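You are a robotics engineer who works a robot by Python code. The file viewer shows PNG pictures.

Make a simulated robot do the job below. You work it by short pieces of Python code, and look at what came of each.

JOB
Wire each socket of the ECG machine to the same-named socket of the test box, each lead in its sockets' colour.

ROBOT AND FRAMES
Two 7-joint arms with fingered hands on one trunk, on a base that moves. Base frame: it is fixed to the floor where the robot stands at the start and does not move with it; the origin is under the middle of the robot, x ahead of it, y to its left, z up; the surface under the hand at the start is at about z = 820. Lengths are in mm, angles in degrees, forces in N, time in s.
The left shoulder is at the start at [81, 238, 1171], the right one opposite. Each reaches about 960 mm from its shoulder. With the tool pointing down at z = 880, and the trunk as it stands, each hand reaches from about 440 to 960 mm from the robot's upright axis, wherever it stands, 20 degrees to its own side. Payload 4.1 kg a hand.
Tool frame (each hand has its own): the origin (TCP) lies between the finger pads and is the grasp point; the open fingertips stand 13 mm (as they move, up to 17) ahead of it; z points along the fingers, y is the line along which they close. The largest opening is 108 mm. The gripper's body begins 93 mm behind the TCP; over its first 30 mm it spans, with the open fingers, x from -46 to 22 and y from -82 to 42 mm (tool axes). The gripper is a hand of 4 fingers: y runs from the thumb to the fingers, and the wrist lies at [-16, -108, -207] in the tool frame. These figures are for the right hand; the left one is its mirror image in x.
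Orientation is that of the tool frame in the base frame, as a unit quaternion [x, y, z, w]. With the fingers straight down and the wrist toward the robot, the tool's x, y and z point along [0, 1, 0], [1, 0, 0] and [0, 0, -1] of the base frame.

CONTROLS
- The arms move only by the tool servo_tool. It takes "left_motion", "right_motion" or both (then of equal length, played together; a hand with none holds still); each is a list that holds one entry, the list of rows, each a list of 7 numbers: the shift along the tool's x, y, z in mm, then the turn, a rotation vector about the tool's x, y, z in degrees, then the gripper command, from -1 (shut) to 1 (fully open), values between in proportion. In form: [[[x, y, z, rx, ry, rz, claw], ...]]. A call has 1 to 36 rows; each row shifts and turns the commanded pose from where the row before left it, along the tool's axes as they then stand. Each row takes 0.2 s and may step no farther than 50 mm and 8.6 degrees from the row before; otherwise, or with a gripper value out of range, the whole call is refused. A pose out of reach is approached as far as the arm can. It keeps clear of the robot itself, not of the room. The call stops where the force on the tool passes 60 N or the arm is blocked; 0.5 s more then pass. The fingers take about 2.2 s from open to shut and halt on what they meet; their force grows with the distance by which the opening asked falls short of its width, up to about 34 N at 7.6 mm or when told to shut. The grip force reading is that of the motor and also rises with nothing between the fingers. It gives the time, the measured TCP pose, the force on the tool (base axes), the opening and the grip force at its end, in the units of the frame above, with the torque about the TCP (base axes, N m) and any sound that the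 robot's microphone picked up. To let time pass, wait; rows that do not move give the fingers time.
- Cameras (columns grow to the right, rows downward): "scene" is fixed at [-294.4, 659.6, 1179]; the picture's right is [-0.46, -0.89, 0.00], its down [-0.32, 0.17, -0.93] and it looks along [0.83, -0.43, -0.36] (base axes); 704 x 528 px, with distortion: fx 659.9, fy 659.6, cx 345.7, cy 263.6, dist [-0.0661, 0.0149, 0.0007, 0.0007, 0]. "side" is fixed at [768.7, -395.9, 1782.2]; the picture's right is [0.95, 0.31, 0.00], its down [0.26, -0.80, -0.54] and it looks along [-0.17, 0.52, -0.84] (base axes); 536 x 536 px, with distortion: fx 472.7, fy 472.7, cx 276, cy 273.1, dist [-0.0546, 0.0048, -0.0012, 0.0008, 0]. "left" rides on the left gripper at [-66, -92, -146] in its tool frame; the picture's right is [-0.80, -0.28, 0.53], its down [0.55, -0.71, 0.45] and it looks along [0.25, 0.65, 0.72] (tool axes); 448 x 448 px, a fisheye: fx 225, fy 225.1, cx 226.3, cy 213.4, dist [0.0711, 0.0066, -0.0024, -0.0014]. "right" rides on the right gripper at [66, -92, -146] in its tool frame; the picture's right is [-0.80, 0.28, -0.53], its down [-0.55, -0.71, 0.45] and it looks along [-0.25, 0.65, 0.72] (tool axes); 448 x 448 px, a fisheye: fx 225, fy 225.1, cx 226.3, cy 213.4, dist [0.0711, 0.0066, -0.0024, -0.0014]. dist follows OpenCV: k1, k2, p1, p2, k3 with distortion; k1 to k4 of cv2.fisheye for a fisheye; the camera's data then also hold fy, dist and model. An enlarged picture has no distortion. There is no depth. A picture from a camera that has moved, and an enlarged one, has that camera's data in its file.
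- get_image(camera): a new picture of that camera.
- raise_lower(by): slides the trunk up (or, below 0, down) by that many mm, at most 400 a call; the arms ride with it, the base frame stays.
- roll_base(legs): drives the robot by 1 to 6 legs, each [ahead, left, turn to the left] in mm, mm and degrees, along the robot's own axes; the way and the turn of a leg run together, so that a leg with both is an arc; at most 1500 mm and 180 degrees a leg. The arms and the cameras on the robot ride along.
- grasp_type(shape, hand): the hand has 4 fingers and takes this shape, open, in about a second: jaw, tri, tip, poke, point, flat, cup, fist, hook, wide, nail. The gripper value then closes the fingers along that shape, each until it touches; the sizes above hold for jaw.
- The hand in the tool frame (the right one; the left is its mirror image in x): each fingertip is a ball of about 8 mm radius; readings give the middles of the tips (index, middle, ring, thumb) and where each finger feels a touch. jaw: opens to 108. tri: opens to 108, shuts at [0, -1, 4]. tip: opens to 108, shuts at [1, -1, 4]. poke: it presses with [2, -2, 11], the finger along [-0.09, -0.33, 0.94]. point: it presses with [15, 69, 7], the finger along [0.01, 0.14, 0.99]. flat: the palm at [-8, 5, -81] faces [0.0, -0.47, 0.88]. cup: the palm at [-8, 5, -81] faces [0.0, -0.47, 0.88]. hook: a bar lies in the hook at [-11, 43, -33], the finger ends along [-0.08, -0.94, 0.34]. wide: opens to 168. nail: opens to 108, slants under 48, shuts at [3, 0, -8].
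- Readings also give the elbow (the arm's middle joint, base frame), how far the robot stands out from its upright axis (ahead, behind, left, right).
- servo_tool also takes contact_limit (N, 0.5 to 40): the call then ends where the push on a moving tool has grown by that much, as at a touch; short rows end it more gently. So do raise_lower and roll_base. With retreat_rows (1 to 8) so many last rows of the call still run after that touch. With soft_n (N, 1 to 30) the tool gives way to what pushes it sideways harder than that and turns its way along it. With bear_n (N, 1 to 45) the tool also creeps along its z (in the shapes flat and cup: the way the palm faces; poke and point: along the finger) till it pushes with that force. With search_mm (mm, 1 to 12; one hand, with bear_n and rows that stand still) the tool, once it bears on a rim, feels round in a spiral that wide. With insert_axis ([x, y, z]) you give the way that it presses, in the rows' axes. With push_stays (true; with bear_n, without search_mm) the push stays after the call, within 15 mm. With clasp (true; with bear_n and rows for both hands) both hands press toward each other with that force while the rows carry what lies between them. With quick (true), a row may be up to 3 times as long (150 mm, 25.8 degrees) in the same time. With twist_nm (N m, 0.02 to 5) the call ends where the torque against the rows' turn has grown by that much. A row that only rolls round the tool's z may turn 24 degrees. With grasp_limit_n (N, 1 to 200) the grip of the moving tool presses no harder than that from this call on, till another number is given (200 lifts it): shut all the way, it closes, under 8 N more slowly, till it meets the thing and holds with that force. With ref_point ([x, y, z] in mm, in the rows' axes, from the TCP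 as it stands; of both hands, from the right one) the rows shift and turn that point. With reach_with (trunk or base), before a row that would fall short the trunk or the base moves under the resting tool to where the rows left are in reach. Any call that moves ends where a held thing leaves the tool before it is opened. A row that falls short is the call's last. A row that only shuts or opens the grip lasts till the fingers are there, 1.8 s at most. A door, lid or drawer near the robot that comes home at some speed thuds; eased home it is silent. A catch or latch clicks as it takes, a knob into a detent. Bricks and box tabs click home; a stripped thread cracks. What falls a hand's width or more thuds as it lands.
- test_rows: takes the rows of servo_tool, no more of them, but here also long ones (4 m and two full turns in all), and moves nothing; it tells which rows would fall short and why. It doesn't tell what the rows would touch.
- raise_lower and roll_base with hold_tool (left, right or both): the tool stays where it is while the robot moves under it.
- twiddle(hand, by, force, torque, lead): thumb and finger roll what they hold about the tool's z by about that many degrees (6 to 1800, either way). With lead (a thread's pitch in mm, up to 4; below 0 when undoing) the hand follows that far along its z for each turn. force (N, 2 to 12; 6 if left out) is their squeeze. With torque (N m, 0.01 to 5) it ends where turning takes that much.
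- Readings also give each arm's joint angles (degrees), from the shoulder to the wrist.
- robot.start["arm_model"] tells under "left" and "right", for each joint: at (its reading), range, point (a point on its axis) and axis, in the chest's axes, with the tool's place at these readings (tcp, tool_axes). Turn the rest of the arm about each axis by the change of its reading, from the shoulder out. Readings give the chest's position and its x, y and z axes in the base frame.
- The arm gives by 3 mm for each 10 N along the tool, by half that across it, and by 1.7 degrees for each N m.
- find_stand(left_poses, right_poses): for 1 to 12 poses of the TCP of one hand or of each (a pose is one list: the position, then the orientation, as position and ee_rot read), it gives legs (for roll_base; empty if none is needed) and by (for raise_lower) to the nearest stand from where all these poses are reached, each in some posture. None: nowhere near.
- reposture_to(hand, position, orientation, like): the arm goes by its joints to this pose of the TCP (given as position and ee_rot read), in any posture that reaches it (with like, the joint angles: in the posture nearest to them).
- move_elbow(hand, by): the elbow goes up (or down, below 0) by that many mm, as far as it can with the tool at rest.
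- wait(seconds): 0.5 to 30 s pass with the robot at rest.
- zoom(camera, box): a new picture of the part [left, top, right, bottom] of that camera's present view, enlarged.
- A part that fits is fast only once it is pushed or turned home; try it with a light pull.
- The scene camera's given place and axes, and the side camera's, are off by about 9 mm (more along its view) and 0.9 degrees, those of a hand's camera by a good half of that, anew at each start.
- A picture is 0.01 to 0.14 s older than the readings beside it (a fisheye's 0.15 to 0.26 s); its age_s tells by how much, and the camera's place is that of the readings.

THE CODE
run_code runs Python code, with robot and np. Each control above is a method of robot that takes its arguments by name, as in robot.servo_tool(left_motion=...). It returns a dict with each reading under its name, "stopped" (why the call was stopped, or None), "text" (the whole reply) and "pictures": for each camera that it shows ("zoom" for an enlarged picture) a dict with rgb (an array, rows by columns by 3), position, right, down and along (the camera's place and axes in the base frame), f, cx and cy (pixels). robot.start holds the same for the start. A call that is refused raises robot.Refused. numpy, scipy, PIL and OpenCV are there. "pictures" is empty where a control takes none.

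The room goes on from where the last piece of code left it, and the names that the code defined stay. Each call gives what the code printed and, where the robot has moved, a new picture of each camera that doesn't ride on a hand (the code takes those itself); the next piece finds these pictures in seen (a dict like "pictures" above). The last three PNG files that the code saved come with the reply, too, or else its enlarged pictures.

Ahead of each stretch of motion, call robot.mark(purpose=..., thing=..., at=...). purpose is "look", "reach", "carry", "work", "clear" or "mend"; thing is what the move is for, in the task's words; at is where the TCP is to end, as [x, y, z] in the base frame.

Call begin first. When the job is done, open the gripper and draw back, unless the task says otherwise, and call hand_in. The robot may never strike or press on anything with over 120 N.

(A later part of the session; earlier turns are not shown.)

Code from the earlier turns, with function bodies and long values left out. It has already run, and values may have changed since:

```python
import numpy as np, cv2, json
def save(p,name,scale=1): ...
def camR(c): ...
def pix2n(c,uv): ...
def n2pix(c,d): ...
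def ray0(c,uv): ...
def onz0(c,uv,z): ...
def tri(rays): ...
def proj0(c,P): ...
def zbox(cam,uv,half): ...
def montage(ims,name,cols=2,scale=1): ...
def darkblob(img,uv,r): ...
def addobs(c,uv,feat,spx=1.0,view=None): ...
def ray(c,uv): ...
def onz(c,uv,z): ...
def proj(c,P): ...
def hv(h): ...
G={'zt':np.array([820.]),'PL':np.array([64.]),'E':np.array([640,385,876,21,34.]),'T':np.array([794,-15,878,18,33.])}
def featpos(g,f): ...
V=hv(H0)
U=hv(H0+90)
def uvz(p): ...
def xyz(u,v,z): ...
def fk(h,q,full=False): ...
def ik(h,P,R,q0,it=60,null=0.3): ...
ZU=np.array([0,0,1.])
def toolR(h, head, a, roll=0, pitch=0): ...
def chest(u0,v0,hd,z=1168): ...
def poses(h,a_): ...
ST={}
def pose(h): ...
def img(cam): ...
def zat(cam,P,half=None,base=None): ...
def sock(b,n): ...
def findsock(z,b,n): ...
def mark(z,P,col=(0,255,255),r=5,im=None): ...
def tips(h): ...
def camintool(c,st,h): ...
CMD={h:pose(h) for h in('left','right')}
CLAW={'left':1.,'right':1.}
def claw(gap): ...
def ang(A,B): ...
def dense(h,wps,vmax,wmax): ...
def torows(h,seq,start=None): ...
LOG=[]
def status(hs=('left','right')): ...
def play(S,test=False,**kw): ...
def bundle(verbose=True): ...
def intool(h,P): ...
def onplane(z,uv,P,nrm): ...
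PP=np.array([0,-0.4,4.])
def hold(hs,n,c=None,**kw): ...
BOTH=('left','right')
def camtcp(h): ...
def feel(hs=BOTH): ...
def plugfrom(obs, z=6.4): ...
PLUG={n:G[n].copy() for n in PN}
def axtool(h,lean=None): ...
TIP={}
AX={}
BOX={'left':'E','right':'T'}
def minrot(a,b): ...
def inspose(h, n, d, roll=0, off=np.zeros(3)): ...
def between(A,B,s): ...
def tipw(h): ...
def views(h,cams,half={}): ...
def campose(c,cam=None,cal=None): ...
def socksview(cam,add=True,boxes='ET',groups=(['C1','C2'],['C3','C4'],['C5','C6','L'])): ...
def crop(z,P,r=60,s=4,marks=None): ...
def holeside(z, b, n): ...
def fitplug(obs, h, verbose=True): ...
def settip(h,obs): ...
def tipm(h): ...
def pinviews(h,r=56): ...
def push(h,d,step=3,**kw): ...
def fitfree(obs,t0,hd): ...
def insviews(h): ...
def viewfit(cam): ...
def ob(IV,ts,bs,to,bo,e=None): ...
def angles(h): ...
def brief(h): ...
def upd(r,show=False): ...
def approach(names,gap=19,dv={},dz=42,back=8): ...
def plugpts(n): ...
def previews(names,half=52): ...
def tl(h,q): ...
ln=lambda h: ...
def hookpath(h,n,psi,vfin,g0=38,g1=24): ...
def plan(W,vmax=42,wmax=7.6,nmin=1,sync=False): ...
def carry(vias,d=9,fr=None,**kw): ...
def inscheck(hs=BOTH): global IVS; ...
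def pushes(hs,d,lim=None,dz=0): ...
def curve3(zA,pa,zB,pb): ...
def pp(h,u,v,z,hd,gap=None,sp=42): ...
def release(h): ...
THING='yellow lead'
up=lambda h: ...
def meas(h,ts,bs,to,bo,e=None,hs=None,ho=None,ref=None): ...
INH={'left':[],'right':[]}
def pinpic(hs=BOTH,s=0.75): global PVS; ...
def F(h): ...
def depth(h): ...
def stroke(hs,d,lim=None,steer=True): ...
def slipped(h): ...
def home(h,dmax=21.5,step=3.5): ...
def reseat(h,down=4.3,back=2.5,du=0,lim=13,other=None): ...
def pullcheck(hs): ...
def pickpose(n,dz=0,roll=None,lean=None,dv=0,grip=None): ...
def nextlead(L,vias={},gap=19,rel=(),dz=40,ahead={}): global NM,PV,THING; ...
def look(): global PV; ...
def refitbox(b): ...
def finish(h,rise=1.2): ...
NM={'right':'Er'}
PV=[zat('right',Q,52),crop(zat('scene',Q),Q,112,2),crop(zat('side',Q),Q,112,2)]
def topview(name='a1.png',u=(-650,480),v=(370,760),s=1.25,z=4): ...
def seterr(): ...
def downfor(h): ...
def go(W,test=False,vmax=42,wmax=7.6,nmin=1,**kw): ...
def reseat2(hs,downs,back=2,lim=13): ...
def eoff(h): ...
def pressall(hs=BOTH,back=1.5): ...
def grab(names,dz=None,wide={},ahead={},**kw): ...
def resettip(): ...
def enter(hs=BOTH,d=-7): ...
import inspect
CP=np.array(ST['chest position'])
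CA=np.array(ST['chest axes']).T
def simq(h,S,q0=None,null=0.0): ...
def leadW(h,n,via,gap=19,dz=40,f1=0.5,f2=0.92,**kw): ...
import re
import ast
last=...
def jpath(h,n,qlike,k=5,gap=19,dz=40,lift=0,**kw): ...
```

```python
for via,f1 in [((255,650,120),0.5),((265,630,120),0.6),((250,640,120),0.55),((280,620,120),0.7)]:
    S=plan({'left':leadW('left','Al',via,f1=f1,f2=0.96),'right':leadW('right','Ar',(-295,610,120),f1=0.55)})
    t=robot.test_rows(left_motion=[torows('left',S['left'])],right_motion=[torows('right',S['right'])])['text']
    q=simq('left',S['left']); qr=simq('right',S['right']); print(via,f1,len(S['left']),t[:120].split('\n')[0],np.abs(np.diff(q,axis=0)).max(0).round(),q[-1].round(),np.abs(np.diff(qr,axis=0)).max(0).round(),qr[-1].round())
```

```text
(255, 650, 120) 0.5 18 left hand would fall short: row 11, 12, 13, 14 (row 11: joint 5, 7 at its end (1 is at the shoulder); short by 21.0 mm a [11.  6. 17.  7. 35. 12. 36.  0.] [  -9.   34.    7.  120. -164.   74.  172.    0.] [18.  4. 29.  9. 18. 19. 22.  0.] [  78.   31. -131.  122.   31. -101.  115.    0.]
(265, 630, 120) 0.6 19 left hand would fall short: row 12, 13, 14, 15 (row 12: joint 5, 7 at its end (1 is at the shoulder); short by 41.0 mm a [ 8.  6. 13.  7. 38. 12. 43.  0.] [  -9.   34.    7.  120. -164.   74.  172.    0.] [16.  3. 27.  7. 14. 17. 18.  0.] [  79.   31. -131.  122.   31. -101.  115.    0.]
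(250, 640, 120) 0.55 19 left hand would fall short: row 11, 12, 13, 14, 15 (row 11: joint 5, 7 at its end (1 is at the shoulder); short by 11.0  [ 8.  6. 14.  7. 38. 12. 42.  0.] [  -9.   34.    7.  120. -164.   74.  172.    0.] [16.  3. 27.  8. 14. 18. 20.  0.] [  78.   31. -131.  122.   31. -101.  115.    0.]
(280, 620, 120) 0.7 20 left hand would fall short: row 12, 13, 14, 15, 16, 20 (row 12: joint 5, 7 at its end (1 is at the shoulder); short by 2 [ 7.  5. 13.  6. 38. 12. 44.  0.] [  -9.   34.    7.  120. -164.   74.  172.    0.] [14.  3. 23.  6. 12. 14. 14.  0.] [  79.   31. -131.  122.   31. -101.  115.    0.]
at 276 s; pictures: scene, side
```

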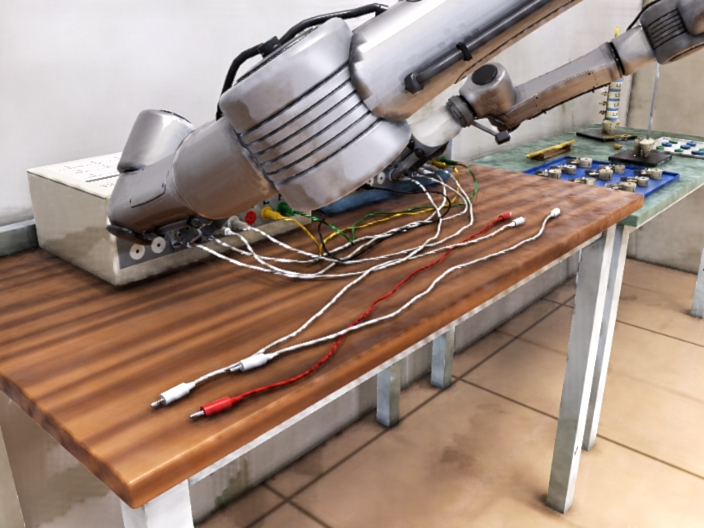

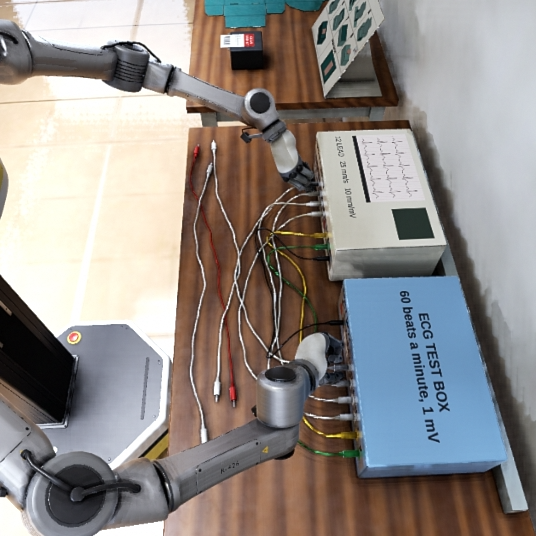

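```python
def jpath(h,n,qlike,k=4,gap=19,dz=40,lift=0,back=25,**kw):
    P,R=pickpose(n,**kw); p0,R0=CMD[h]; pre=P+ZU*dz; w1=p0+ZU*27-V*8
    qa=ik(h,CA.T@(w1-V*back-CP),CA.T@R0,ST[h+'_joint angles'],null=0)[0]
    w3=pre+ZU*25
    qb=ik(h,CA.T@(w3-CP),CA.T@R,qlike,null=0)[0]
    W=[(w1,R0,CLAW[h],14)]
    for s in np.linspace(0,1,k+2)[1:]:
        p,r=fk(h,qa+(qb-qa)*s); W.append((CP+CA@p+ZU*lift*np.sin(np.pi*s),CA@r,claw(gap)))
    W[-1]=(w3,R,claw(gap)); W.append((pre,R,claw(gap),16))
    return W
def clear(h,S):
    sx=-1 if h=='left' else 1
    pts=np.array([[0,0,12],[0,25,4],[0,-25,4],[-28*sx,0,-65],[66*sx,-92,-146],[-16*sx,-108,-207],[-46*sx,42,-93],[22*sx,42,-93],[-46*sx,-82,-93],[22*sx,-82,-93]])
    for P,R,_ in S:
        w=uvz(P+pts@R.T); print(uvz(P).round(),'minz',w[:,2].min().round(),'maxv',w[w[:,1].argmax()].round(),'toolz',np.round([R[:,2]@U,R[:,2]@V,R[2,2]],2))
Wl=jpath('left','Al',[35,65,-90,110,0,-76,75],lift=5)
Wr=leadW('right','Ar',(-295,610,120),f1=0.55)
S=plan({'left':Wl,'right':Wr})
print(len(S['left']),robot.test_rows(left_motion=[torows('left',S['left'])],right_motion=[torows('right',S['right'])])['text'][:200])
clear('left',S['left']); print(simq('left',S['left']).round())
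```

```text
20 every row is in reach
left fingertips at the last pose, as now bent (base frame): [[285.0, 563.0, 866.0], [284.0, 521.0, 924.0], [280.0, 529.0, 942.0], [257.0, 551.0, 868.0]]
right fingertips at the l
[220. 719.  59.] minz 51.0 maxv [220. 727.  51.] toolz [-0.   0.7 -0.7]
[220. 715.  71.] minz 62.0 maxv [220. 724.  62.] toolz [-0.   0.7 -0.7]
[220. 711.  84.] minz 75.0 maxv [220. 719.  75.] toolz [ 0.   0.7 -0.7]
[218. 705. 100.] minz 91.0 maxv [219. 713.  91.] toolz [ 0.   0.7 -0.7]
[217. 698. 113.] minz 105.0 maxv [218. 706. 105.] toolz [ 0.1  0.7 -0.7]
[219. 692. 120.] minz 111.0 maxv [197. 703. 121.] toolz [ 0.1  0.7 -0.7]
[228. 688. 124.] minz 116.0 maxv [207. 701. 127.] toolz [ 0.2  0.7 -0.7]
[240. 682. 126.] minz 117.0 maxv [220. 697. 130.] toolz [ 0.2  0.7 -0.7]
[253. 672. 124.] minz 114.0 maxv [235. 689. 127.] toolz [ 0.3  0.7 -0.7]
[270. 658. 118.] minz 109.0 maxv [254. 677. 122.] toolz [ 0.3  0.6 -0.7]
[287. 641. 112.] minz 103.0 maxv [274. 662. 116.] toolz [ 0.4  0.6 -0.8]
[306. 621. 105.] minz 96.0 maxv [295. 644. 108.] toolz [ 0.4  0.5 -0.8]
[327. 598.  96.] minz 87.0 maxv [318. 622.  98.] toolz [ 0.5  0.4 -0.8]
[347. 572.  89.] minz 79.0 maxv [341. 597.  90.] toolz [ 0.5  0.3 -0.8]
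[370. 540.  85.] minz 75.0 maxv [366. 565.  85.] toolz [ 0.6  0.2 -0.8]
[395. 500.  82.] minz 73.0 maxv [368. 530. 186.] toolz [ 0.6  0.1 -0.8]
[415. 466.  79.] minz 70.0 maxv [388. 504. 181.] toolz [ 0.7  0.1 -0.8]
[421. 456.  74.] minz 65.0 maxv [344. 501. 129.] toolz [ 0.7 -0.  -0.7]
[421. 456.  61.] minz 52.0 maxv [344. 501. 115.] toolz [ 0.7 -0.  -0.7]
[421. 456.  51.] minz 42.0 maxv [344. 501. 105.] toolz [ 0.7 -0.  -0.7]
[[  34.   48.  -45.   60.  -60.   36.   50.    0.]
 [  34.   50.  -46.   63.  -61.   35.   52.    0.]
 [  33.   51.  -45.   66.  -62.   33.   55.    0.]
 [  31.   54.  -45.   73.  -63.   26.   62.    0.]
 [  29.   56.  -45.   78.  -65.   18.   69.    0.]
 [  31.   59.  -50.   82.  -68.    9.   80.    0.]
 [  38.   65.  -65.   85.  -69.   -3.   94.    0.]
 [  48.   69.  -83.   89.  -60.  -17.   98.    0.]
 [  51.   70.  -91.   93.  -47.  -25.   92.    0.]
 [  52.   71.  -94.   97.  -39.  -33.   89.    0.]
 [  51.   72.  -96.  100.  -33.  -39.   88.    0.]
 [  51.   73.  -98.  104.  -26.  -45.   86.    0.]
 [  51.   74. -100.  107.  -21.  -52.   85.    0.]
 [  50.   76. -100.  110.  -17.  -57.   85.    0.]
 [  49.   77. -102.  114.  -13.  -63.   84.    0.]
 [  47.   80. -103.  118.  -10.  -69.   84.    0.]
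 [  46.   81. -104.  120.   -7.  -75.   85.    0.]
 [  46.   79. -103.  121.   -2.  -79.   84.    0.]
 [  45.   78. -104.  119.   -3.  -79.   85.    0.]
 [  44.   77. -104.  117.   -3.  -78.   86.    0.]]
at 276 s; pictures: scene, side
```

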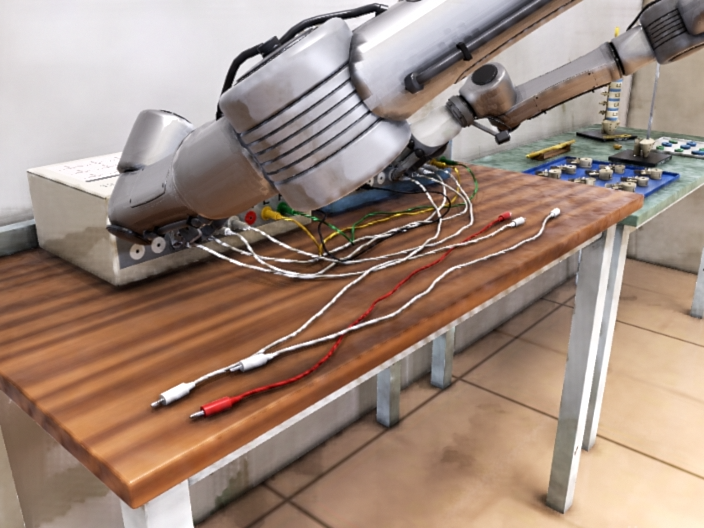

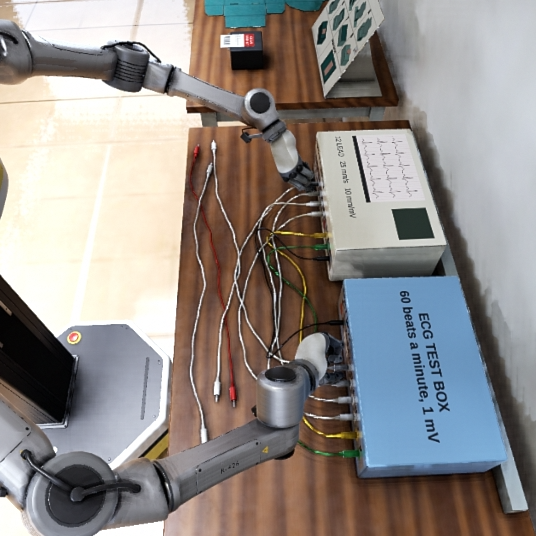

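```python
print(NM,THING)
robot.mark(purpose='reach',thing=THING,at=pickpose('Al')[0].round().tolist())
r=play(S); print(r.get('stopped')); status(); look()
```

```text
{'left': 'Al', 'right': 'Ar'} white lead
None
left uvz [421.7 452.8  49.8] err [ 1.1 -3.2 -0.8] rot [ 0.1 -0.3 -0.2] F [-0.6  0.2  1.1] gap 18.8 grip 0.0 q [  42   77 -101  118   -4  -79   85] elbow [507. 208. 439.]
right uvz [-300.   470.5   51.3] err [-1.3 -1.5  0.7] rot [-0.  -0.3  0.3] F [-0.8  0.8 -0.8] gap 18.6 grip 0.0 q [  64   38 -117  121   19 -109  100] elbow [-472.  398.  384.]
at 281 s; pictures: scene, side, a1.png
```

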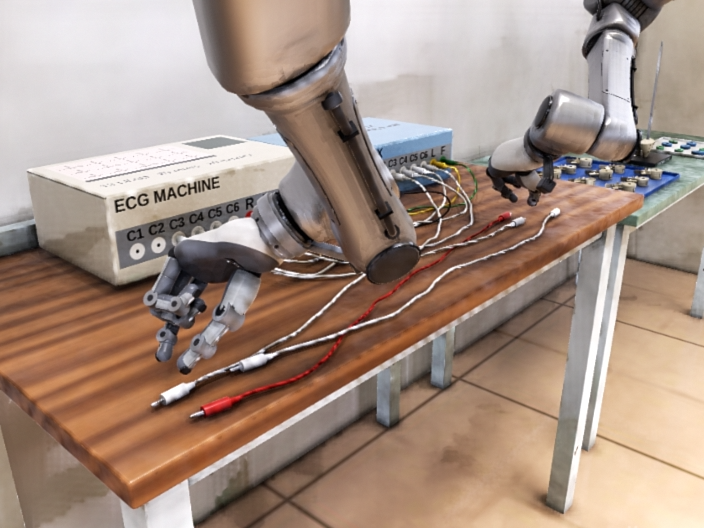

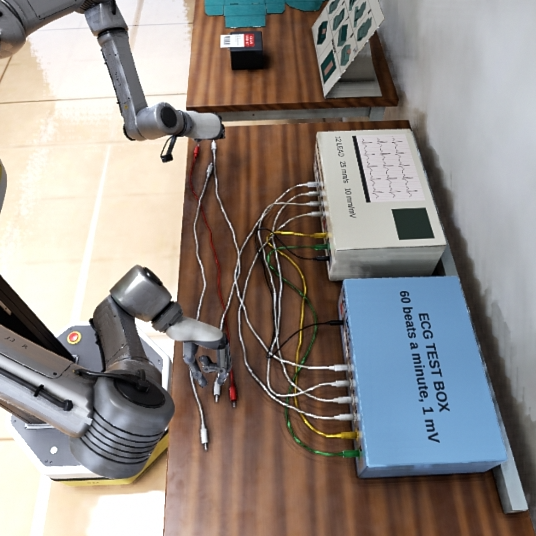

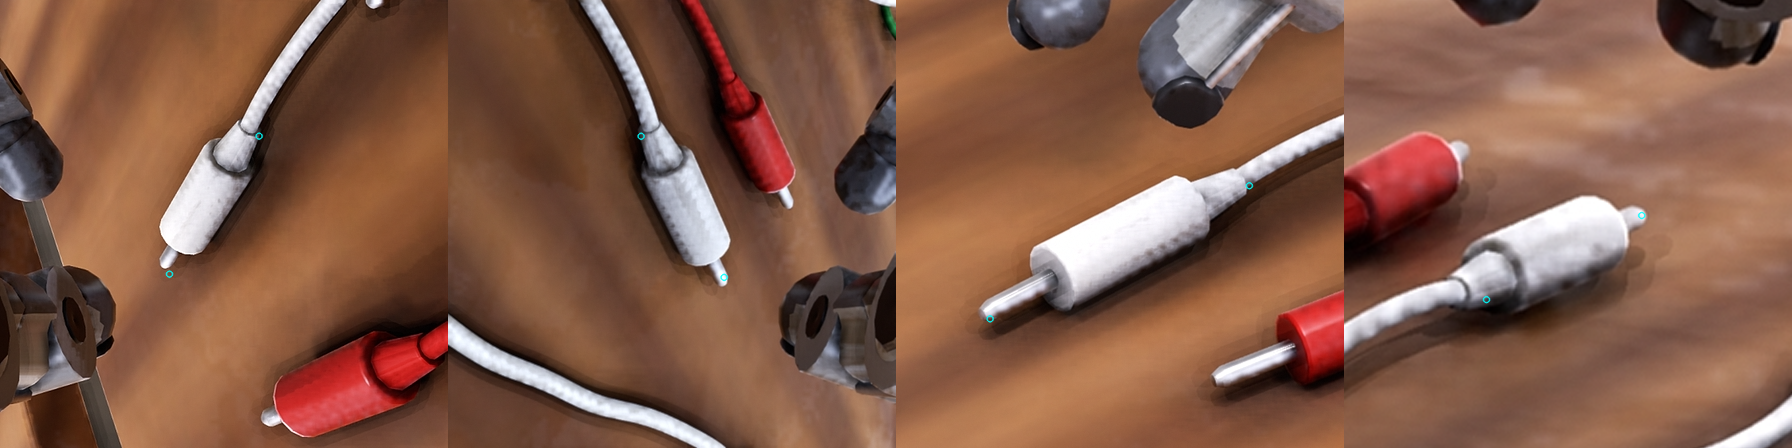

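```python
print([uvz(plugpts(n)[0]) for n in NM.values()])
a=plugfrom([(PV[0],(164,264),(249,126))]); b=plugfrom([(PV[2],(88,314),(347,181))])
c=plugfrom([(PV[1],(276,282),(203,127))]); d=plugfrom([(PV[3],(298,213),(114,291))])
PLUG['Al']=plugfrom([(PV[0],(164,264),(249,126)),(PV[2],(88,314),(347,181))])
PLUG['Ar']=plugfrom([(PV[1],(276,282),(203,127)),(PV[3],(298,213),(114,291))])
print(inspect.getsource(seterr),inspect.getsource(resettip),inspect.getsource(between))
CUR={'left':'C2','right':'C2'}; resettip()
def carryW(h,v,d=9,R0=None):
    P,R=inspose(h,CUR[h],d); R0=CMD[h][1] if R0 is None else R0
    return [(xyz(*q[:3]),between(R0,R,q[3]),None,(q[4] if len(q)>4 else 40)) for q in v]+[(P,R,None,14)]
VI={'left':[(400,472,50,0.08),(315,555,90,0.45),(256,640,82,0.85),(254,682,63,1)],'right':[(-290,485,50,0.08),(-262,565,100,0.45),(-255,645,90,0.85),(-255,689,64,1)]}
S=plan({h:carryW(h,VI[h]) for h in BOTH})
print(robot.test_rows(left_motion=[torows('left',S['left'])],right_motion=[torows('right',S['right'])])['text'][:300]); print(simq('left',S['left']).round()); print(simq('right',S['right']).round())
```

```text
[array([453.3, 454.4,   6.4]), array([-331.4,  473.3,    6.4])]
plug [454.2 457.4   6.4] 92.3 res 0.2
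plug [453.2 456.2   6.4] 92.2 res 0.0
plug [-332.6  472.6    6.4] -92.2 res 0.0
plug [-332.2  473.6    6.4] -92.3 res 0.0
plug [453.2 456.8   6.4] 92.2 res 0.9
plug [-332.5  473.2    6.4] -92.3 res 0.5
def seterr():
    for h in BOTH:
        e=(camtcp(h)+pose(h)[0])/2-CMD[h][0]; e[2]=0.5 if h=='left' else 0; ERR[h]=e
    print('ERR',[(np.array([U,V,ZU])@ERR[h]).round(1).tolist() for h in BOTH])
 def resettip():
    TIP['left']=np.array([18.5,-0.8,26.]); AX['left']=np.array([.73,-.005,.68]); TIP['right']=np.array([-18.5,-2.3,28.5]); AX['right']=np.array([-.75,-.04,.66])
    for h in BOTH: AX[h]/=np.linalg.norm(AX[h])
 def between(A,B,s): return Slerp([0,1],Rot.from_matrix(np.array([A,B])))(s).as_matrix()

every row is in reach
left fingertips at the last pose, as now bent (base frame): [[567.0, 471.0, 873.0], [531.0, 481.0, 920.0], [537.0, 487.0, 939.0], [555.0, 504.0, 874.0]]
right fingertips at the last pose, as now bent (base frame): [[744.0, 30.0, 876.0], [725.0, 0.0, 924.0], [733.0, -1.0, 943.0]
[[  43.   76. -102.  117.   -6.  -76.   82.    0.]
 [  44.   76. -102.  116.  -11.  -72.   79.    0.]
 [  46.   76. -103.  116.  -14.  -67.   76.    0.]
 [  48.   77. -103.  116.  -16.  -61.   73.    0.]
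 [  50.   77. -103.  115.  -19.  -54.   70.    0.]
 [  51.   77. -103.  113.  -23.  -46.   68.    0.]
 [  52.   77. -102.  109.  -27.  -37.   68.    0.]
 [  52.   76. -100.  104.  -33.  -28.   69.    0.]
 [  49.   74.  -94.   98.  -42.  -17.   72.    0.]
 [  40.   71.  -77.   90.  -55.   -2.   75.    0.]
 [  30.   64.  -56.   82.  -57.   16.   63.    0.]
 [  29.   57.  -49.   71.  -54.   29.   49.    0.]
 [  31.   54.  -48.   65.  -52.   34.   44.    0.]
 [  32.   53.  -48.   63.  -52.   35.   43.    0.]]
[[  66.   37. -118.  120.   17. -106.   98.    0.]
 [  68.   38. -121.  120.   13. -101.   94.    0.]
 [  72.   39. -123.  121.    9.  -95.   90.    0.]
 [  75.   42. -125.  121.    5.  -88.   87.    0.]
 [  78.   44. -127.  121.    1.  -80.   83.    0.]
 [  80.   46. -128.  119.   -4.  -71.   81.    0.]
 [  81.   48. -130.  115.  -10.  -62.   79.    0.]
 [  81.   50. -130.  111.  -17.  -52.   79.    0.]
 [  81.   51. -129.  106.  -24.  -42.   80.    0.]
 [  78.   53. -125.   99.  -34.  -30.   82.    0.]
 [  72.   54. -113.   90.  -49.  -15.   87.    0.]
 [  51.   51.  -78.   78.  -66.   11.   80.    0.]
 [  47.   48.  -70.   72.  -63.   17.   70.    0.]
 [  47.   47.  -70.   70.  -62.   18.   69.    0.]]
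at 281 s; pictures: scene, side
```

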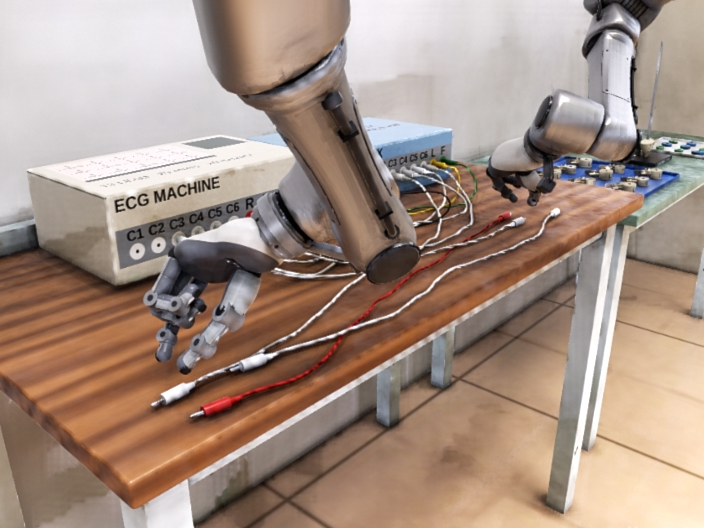

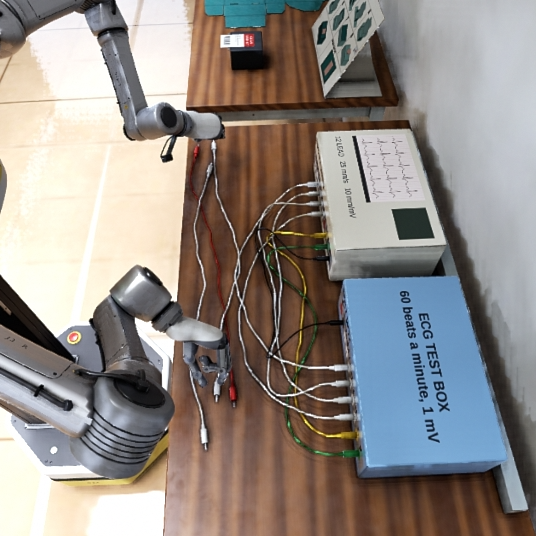

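```python
seterr(); resettip(); CUR={'left':'C2','right':'C2'}
ok=grab(NM); print(ok)
if ok:
    r=carry(VI,grasp_limit_n=3.3); print(r.get('stopped'))
    if not r.get('stopped'): inscheck()
```

```text
ERR [[1.7, -3.0, 0.5], [-1.6, -3.1, 0.0]]
down [('left', [-0.2, 0.2, 5.6], [-2.7, 1.4, 0.8]), ('right', [0.6, -0.3, 3.5], [-0.6, 0.6, 1.6])]
up [('left', 2.9, [11, 22], [-1.2, 11.1, 5.1], [0.3, -11.4, 4.2]), ('right', 3.1, [4, 9], [1.7, 10.9, 5.1], [0.1, -12.4, 3.7])]
True
left uvz [254.5 697.   57.2] err [ 0.2 -1.8  0.4] rot [ 0.2 -0.  -0.3] F [ 0.4  0.5 -0.8] gap 4.5 grip 3.1 q [ 32  54 -50  65 -50  34  43] elbow [431. 251. 316.]
right uvz [-255.   705.    59.7] err [-1.9 -0.5  0.2] rot [-0.  -0.1  0.2] F [-0.7 -0.2  0.4] gap 3.1 grip 3.2 q [ 49  48 -75  72 -55  15  65] elbow [-554.  329.  346.]
[[19, 23], [10, 20]]
None
right 
left
at 290 s; pictures: scene, side, a1.png
```

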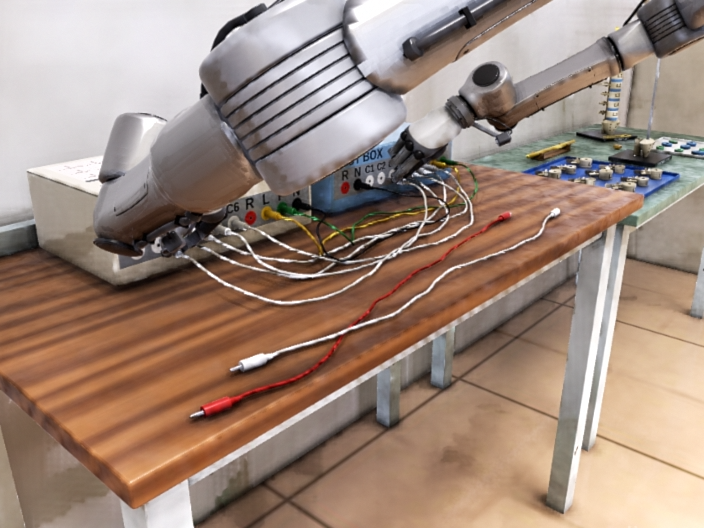

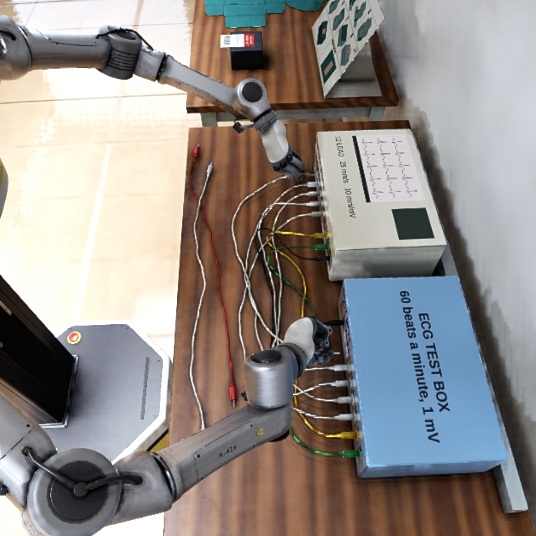

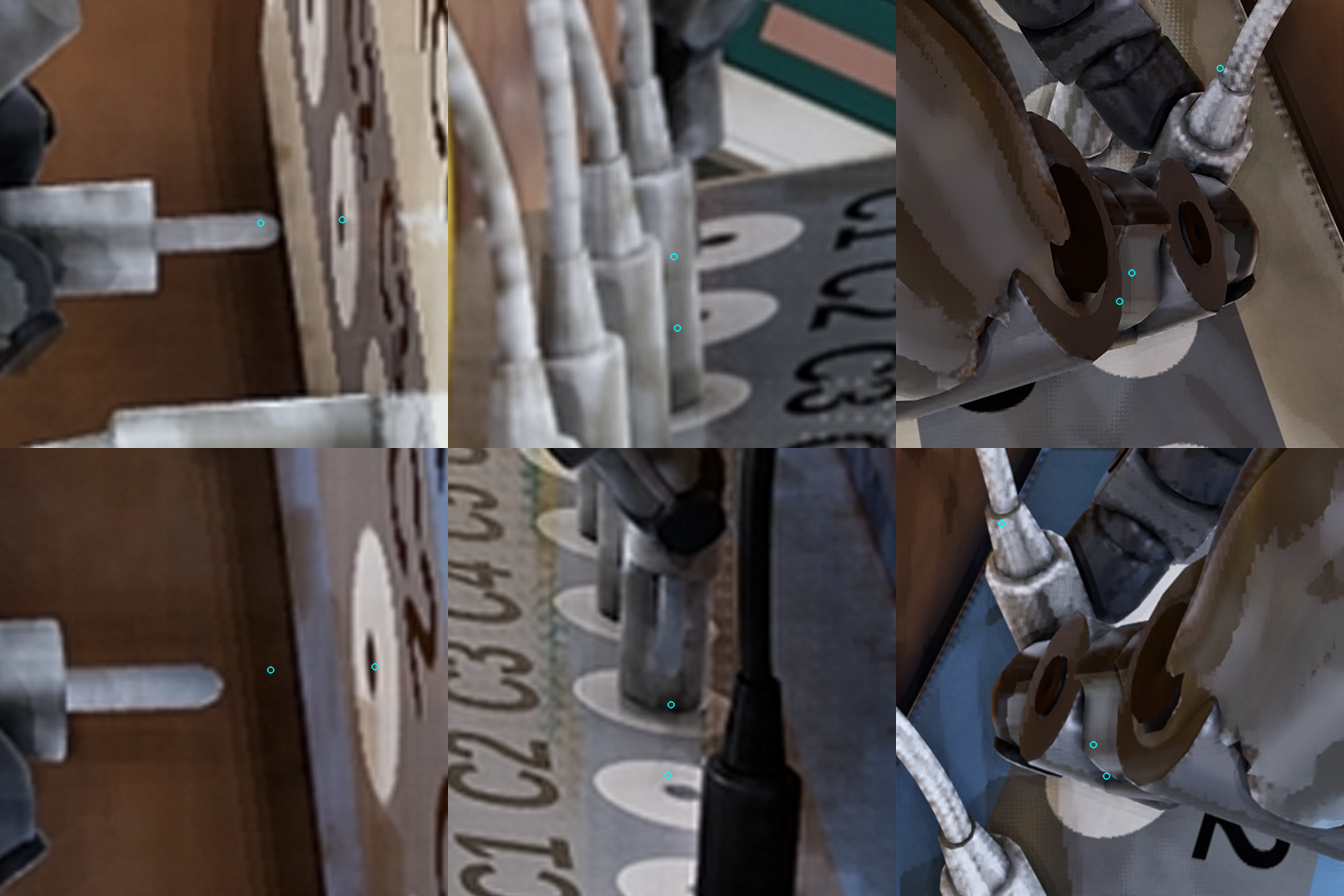

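```python
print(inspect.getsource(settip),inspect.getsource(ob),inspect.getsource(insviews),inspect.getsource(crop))
SC={h:crop(zat('scene',tipw(h)[0]),tipw(h)[0],112 if h=='left' else 75,2 if h=='left' else 3) for h in BOTH}
OP={h:crop(zat('right' if h=='left' else 'left',tipw(h)[0]),tipw(h)[0]-V*10,112,2) for h in BOTH}
montage([mark(z,np.r_[tipw(h),[sock(BOX[h],'C2'),sock(BOX[h],'C1')]],r=3) for h in BOTH for z in (SC[h],OP[h])],'a1.png',4)
print([z['rgb'].shape for z in list(SC.values())+list(OP.values())])
```

```text
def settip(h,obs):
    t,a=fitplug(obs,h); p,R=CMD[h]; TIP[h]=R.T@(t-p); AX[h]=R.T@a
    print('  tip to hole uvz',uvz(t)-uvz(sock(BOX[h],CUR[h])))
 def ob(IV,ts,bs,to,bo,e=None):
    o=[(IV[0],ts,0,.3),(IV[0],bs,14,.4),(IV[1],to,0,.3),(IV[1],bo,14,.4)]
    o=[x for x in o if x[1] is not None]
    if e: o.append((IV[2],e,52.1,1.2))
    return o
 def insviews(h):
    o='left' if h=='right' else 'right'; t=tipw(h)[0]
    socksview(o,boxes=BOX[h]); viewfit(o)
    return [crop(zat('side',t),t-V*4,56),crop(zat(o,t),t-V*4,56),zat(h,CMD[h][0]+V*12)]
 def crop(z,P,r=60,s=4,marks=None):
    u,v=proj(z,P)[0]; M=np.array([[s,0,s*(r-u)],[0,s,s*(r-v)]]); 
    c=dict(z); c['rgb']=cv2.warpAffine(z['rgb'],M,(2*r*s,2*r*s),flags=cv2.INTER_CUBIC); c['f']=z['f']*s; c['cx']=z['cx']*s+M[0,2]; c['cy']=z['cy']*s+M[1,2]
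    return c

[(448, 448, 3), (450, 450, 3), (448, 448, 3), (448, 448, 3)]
at 290 s; pictures: a1.png
```

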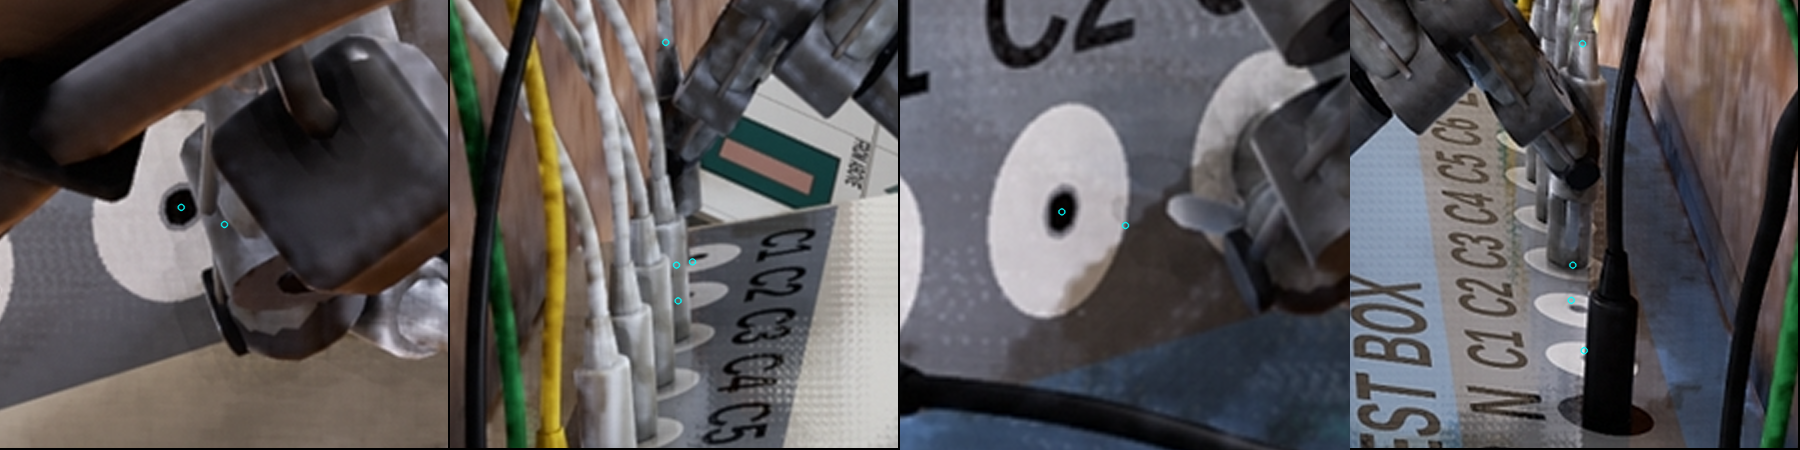

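```python
t=tipw('left')[0]
Z=crop(zat('right',t),t-V*14,56,8)
z2=dict(Z); z2['rgb']=np.clip((Z['rgb']/255.)**0.6*255,0,255).astype(np.uint8)
Zs=crop(zat('side',t),t-V*20,112,4)
montage([mark(z2,np.r_[tipw('left'),[sock('E','C2'),sock('E','C1'),sock('E','C3'),sock('E','C3')-V*26]],r=4),mark(Zs,tipw('left'),r=4)],'a1.png',2)
print(proj(Z,np.r_[tipw('left'),[sock('E','C2'),sock('E','C1'),sock('E','C3')]]))
```

```text
[[ 459.1  676.4]
 [ 416.3 -214.4]
 [ 465.9  819.3]
 [ 523.3  663.6]
 [ 403.6  988.4]]
at 290 s; pictures: a1.png
```

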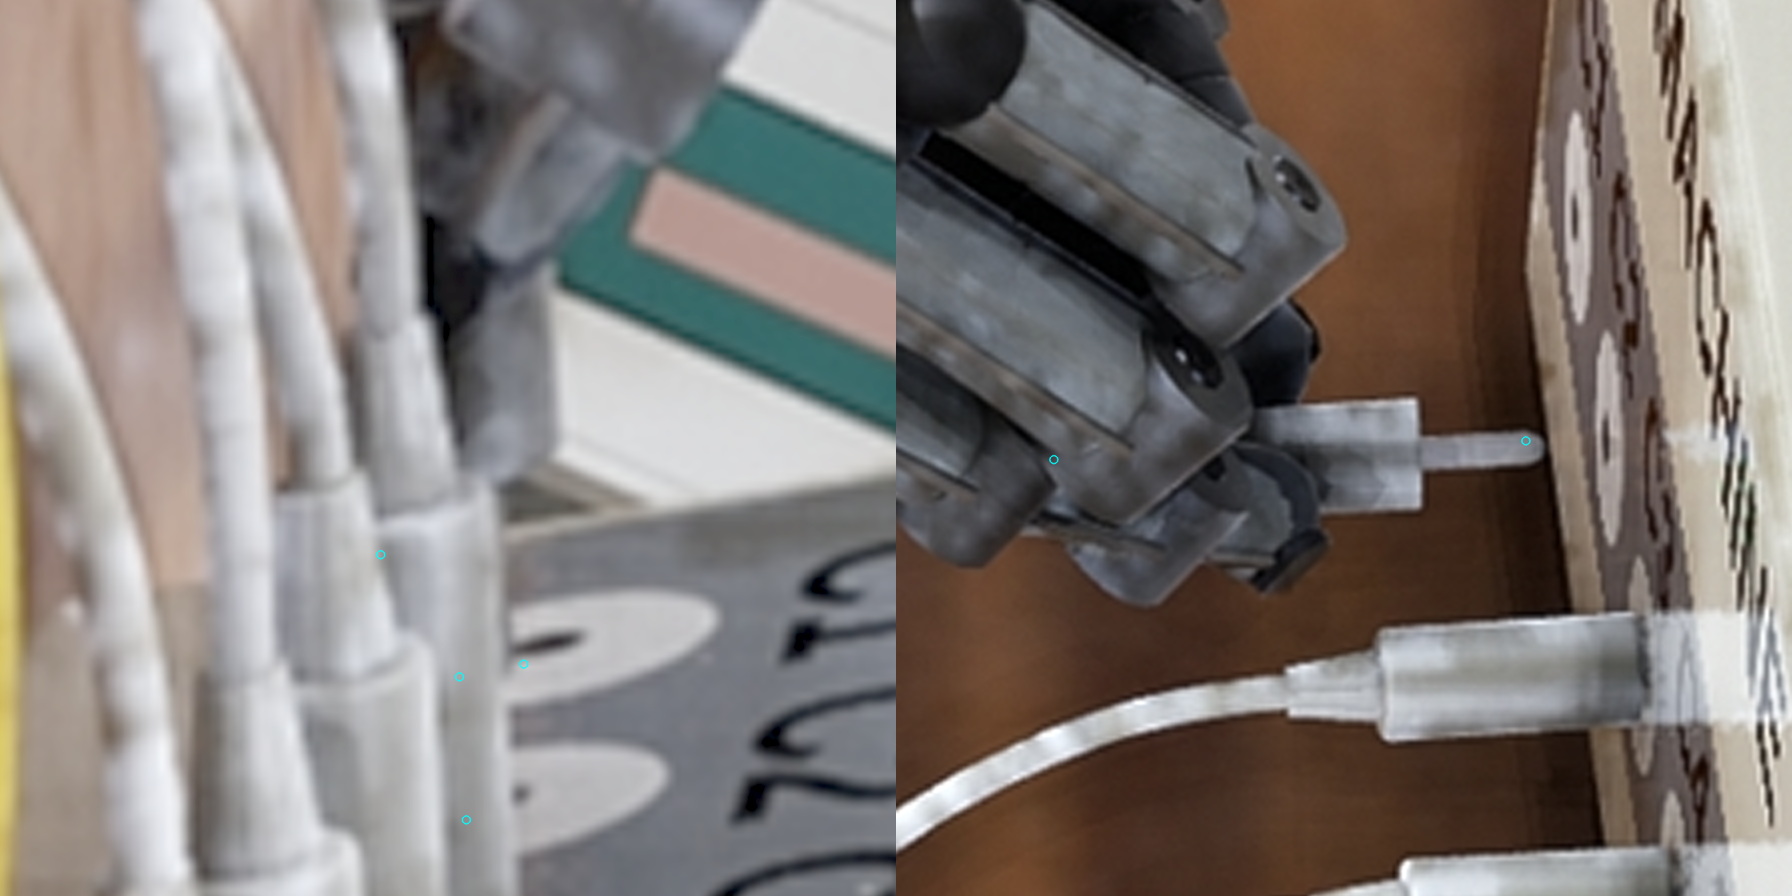

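```python
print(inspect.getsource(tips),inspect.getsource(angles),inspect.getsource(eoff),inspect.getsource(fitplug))
print(ST['left_touch'],ST['left_fingertips'],ST['right_touch'],ST['right_fingertips'])
for h in BOTH:
    print(h); 
    for T,A in INH[h]: print(T.round(1),(A*100).round())
p,R=pose('left'); FT=np.array(ST['left_fingertips'])@R.T+p; print(uvz(FT))
print(proj(Z,FT)+[22,-21]); print(proj(Zs,FT)+[896,0])
```

```text
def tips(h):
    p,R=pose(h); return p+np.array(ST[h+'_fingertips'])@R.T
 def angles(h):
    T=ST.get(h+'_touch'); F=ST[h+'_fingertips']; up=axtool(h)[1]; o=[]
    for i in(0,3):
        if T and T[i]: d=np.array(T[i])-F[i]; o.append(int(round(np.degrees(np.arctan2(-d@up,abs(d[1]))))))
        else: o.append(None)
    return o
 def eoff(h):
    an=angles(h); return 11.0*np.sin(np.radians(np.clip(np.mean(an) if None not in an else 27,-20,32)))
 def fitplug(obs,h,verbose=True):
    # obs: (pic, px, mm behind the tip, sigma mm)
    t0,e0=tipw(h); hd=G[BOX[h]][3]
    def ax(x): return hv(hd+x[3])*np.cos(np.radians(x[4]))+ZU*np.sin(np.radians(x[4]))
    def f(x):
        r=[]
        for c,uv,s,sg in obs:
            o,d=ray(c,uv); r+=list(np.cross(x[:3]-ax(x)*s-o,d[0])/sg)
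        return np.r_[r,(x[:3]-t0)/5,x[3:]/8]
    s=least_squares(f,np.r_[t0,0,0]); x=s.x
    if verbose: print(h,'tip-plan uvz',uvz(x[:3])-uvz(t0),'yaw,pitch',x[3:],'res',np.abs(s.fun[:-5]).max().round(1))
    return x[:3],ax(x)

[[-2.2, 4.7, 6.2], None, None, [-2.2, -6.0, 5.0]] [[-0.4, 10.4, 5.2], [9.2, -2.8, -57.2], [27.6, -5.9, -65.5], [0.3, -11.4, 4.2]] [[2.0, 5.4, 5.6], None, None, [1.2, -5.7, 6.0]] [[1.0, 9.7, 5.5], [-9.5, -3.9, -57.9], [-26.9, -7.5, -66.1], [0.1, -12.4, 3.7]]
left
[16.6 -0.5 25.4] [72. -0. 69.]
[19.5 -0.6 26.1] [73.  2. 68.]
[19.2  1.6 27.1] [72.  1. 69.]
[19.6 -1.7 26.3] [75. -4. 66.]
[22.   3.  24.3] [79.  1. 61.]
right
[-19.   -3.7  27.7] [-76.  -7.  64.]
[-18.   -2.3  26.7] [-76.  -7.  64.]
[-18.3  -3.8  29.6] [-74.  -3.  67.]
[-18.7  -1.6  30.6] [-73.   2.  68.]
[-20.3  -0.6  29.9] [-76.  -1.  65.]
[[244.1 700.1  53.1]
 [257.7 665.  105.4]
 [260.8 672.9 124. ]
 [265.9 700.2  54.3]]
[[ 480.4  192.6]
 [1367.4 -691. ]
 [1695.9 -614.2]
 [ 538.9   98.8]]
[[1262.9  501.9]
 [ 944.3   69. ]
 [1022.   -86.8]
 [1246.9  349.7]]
at 290 s; pictures: none, as the robot has not moved
```

```python
meas('left',(280,230),(156,237),None,(227,152),(342,88),hs=(342,220),ho=(270,240),ref='C1')
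IV=IVS['right']; S_=sock('T','C2'); ds=proj(IV[0],S_)[0]-(372,219); do=proj(IV[1],S_)[0]-(236,342); print(ds,do)
o=ob(IV,np.array((224,240))+ds,np.array((66,242))+ds,np.array((220,224))+do,np.array((227,112))+do,(107,62))+[(SC['right'],(270,208),0,0.4)]
settip('right',o); print(TIP['right'],AX['right']*100)
```

```text
left tip-plan uvz [-1.1  2.2 -0.1] yaw,pitch [-2.8  2.9] res 0.6
  tip to hole uvz [-1.1 -6.8 -0.1]
  TIP [20.   0.8 27.6] AX [76.5  4.3 64.2]
[ 2.4 -0.8] [-16.4 -15.1]
right tip-plan uvz [-2.4 -4.4  2.3] yaw,pitch [-1.1  0.2] res 1.0
  tip to hole uvz [ -2.2 -13.4   2.3]
[-16.7  -4.7  23.8] [-75.2  -5.9  65.7]
at 290 s; pictures: none, as the robot has not moved
```

```python
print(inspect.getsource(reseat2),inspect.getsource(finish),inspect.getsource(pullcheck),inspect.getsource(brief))
enter(d=-7); pinpic()
```

```text
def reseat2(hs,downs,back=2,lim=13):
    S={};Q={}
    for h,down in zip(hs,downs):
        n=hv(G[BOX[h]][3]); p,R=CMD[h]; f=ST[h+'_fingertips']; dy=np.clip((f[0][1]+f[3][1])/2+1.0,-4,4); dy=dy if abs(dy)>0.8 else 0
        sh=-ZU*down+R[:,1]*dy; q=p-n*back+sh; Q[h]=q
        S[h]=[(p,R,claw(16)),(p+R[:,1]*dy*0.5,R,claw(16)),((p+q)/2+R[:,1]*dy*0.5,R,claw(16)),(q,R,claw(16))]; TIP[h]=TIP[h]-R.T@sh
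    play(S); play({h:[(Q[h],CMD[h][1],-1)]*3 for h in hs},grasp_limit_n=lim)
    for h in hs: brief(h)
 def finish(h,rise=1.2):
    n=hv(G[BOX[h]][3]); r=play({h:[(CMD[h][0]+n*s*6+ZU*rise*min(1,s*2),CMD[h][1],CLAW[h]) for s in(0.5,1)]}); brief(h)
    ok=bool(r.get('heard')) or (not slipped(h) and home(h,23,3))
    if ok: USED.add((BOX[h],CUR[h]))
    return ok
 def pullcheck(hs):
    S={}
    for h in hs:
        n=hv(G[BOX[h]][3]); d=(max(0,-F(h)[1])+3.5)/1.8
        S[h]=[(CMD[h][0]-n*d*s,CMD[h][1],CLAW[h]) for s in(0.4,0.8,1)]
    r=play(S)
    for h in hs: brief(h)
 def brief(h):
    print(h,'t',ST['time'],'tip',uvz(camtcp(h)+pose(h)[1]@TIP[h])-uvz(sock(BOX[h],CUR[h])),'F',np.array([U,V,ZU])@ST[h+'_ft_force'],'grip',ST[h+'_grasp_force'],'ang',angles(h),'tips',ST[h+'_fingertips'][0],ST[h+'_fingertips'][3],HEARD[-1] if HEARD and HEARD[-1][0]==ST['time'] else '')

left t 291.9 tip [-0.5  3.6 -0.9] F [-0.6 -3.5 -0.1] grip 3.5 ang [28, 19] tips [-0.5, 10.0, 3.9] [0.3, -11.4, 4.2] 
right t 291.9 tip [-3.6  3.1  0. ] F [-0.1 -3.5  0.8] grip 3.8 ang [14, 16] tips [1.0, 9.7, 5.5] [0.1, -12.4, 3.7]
at 292 s; pictures: scene, side, a1.png
```

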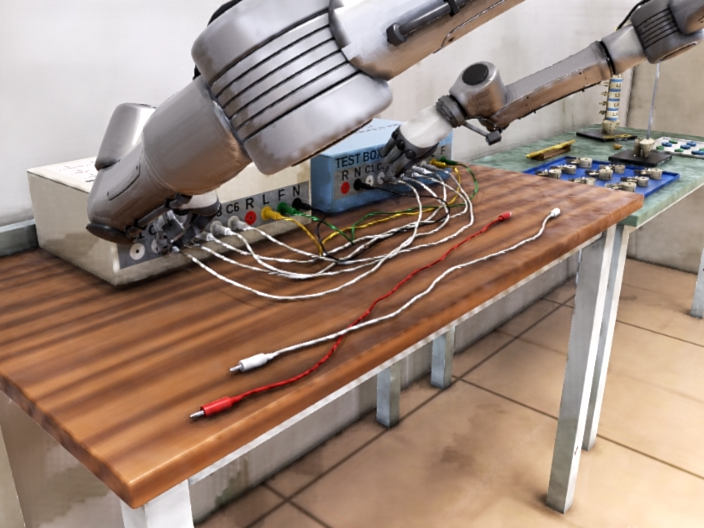

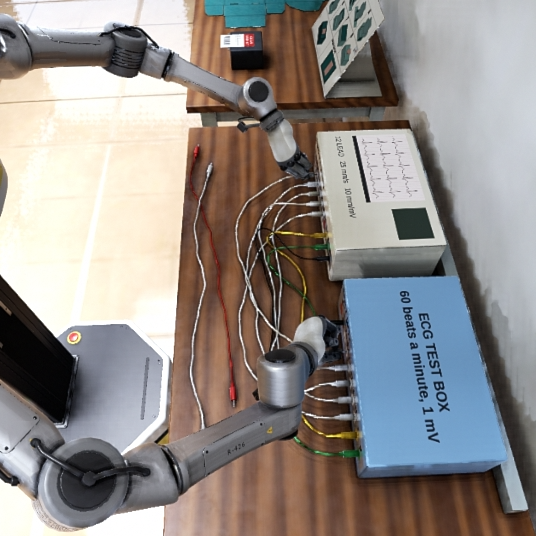

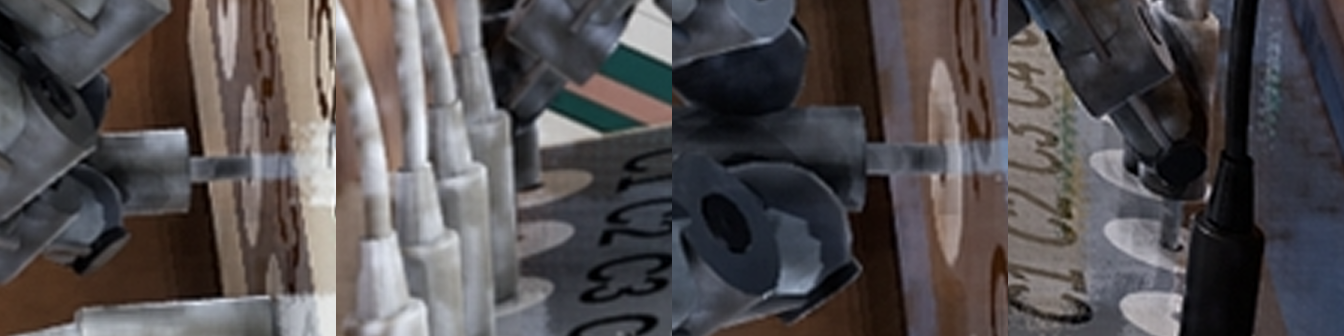

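```python
def reseat2(hs,downs,back=2,lim=13):
    S={};Q={}
    for h,down in zip(hs,downs):
        n=hv(G[BOX[h]][3]); p,R=CMD[h]; f=ST[h+'_fingertips']; dy=np.clip((f[0][1]+f[3][1])/2+1.0,-4,4); dy=dy if abs(dy)>0.8 else 0
        extra=float(np.clip(30.5-(TIP[h]-PP)@AX[h],0,4))
        sh=-ZU*down+R[:,1]*dy-n*extra; q=p-n*back+sh; Q[h]=q
        S[h]=[(p,R,claw(16)),(p+R[:,1]*dy*0.5,R,claw(16)),((p+q)/2+R[:,1]*dy*0.5,R,claw(16)),(q,R,claw(16))]; TIP[h]=TIP[h]-R.T@sh
    play(S); play({h:[(Q[h],CMD[h][1],-1)]*3 for h in hs},grasp_limit_n=lim)
    for h in hs: brief(h)
print([(TIP[h]-PP)@AX[h] for h in BOTH])
pressall()
```

```text
[np.float64(30.525344307288734), np.float64(25.81800762447632)]
left t 295.9 tip [-0.9  5.5 -0.9] F [-0.4 -0.   0.4] grip 12.7 ang [-2, 21] tips [-1.9, 10.5, 3.8] [-0.2, -11.2, 2.9] 
right t 295.9 tip [-2.   3.7  0.2] F [-0.2  0.2 -0.4] grip 13.0 ang [0, -2] tips [1.5, 11.3, 3.7] [0.3, -12.2, 3.7] 
rise {'left': 3.3108665651272178, 'right': 1.9056164704329168}
left t 296.8 tip [0.5 8.2 1.9] F [-0.2 -4.6 -1.6] grip 13.2 ang [-4, 3] tips [-1.9, 10.5, 3.8] [-0.2, -11.2, 2.9] 
left t 297.5 tip [0.  9.9 2.2] F [ 0.4 -8.3 -1.2] grip 13.1 ang [-6, 3] tips [-1.9, 10.5, 3.8] [-0.2, -11.2, 2.9] 
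left t 298.2 tip [-1.2 10.9  0.8] F [ 0.9 -9.9 -1.8] grip 13.0 ang [-1, 9] tips [-1.9, 10.5, 3.8] [-0.2, -11.2, 2.9] 
left t 298.9 tip [ 0.5 15.7  0.5] F [ 1.5 -9.1 -0.3] grip 13.1 ang [-9, 12] tips [-1.9, 10.5, 3.8] [-0.2, -11.2, 2.9] (298.9, 'snap')
right t 299.8 tip [-2.9  8.7  1. ] F [-0.1 -2.4 -0.1] grip 13.3 ang [4, -5] tips [1.5, 11.3, 3.7] [0.3, -10.6, 4.2] 
right t 300.5 tip [-1.9  9.4  1.7] F [-0.1 -6.5 -0.5] grip 12.6 ang [-1, -9] tips [1.5, 11.3, 3.7] [1.7, -11.3, 3.6] 
right t 301.2 tip [-2.7 10.3  0.1] F [ -0.8 -12.1   0.4] grip 13.2 ang [-8, 0] tips [1.5, 11.3, 3.7] [1.7, -11.3, 3.6] 
right t 301.9 tip [-2.4 15.4  2.1] F [-1.2 -7.5 -0.9] grip 12.8 ang [5, -16] tips [1.5, 11.3, 3.7] [1.7, -11.3, 3.6] (301.9, 'snap')
{'left': True, 'right': True}
left t 303.0 tip [ 0.9 14.5  2.1] F [-0.1  2.3 -1.4] grip 13.1 ang [0, 7] tips [-1.9, 10.5, 3.8] [-0.2, -11.2, 2.9] 
right t 303.0 tip [-2.8 13.9 -0.2] F [ 0.6  2.3 -0.7] grip 13.0 ang [5, -8] tips [1.5, 11.3, 3.7] [1.7, -11.3, 3.6]
at 303 s; pictures: scene, side, a1.png
```

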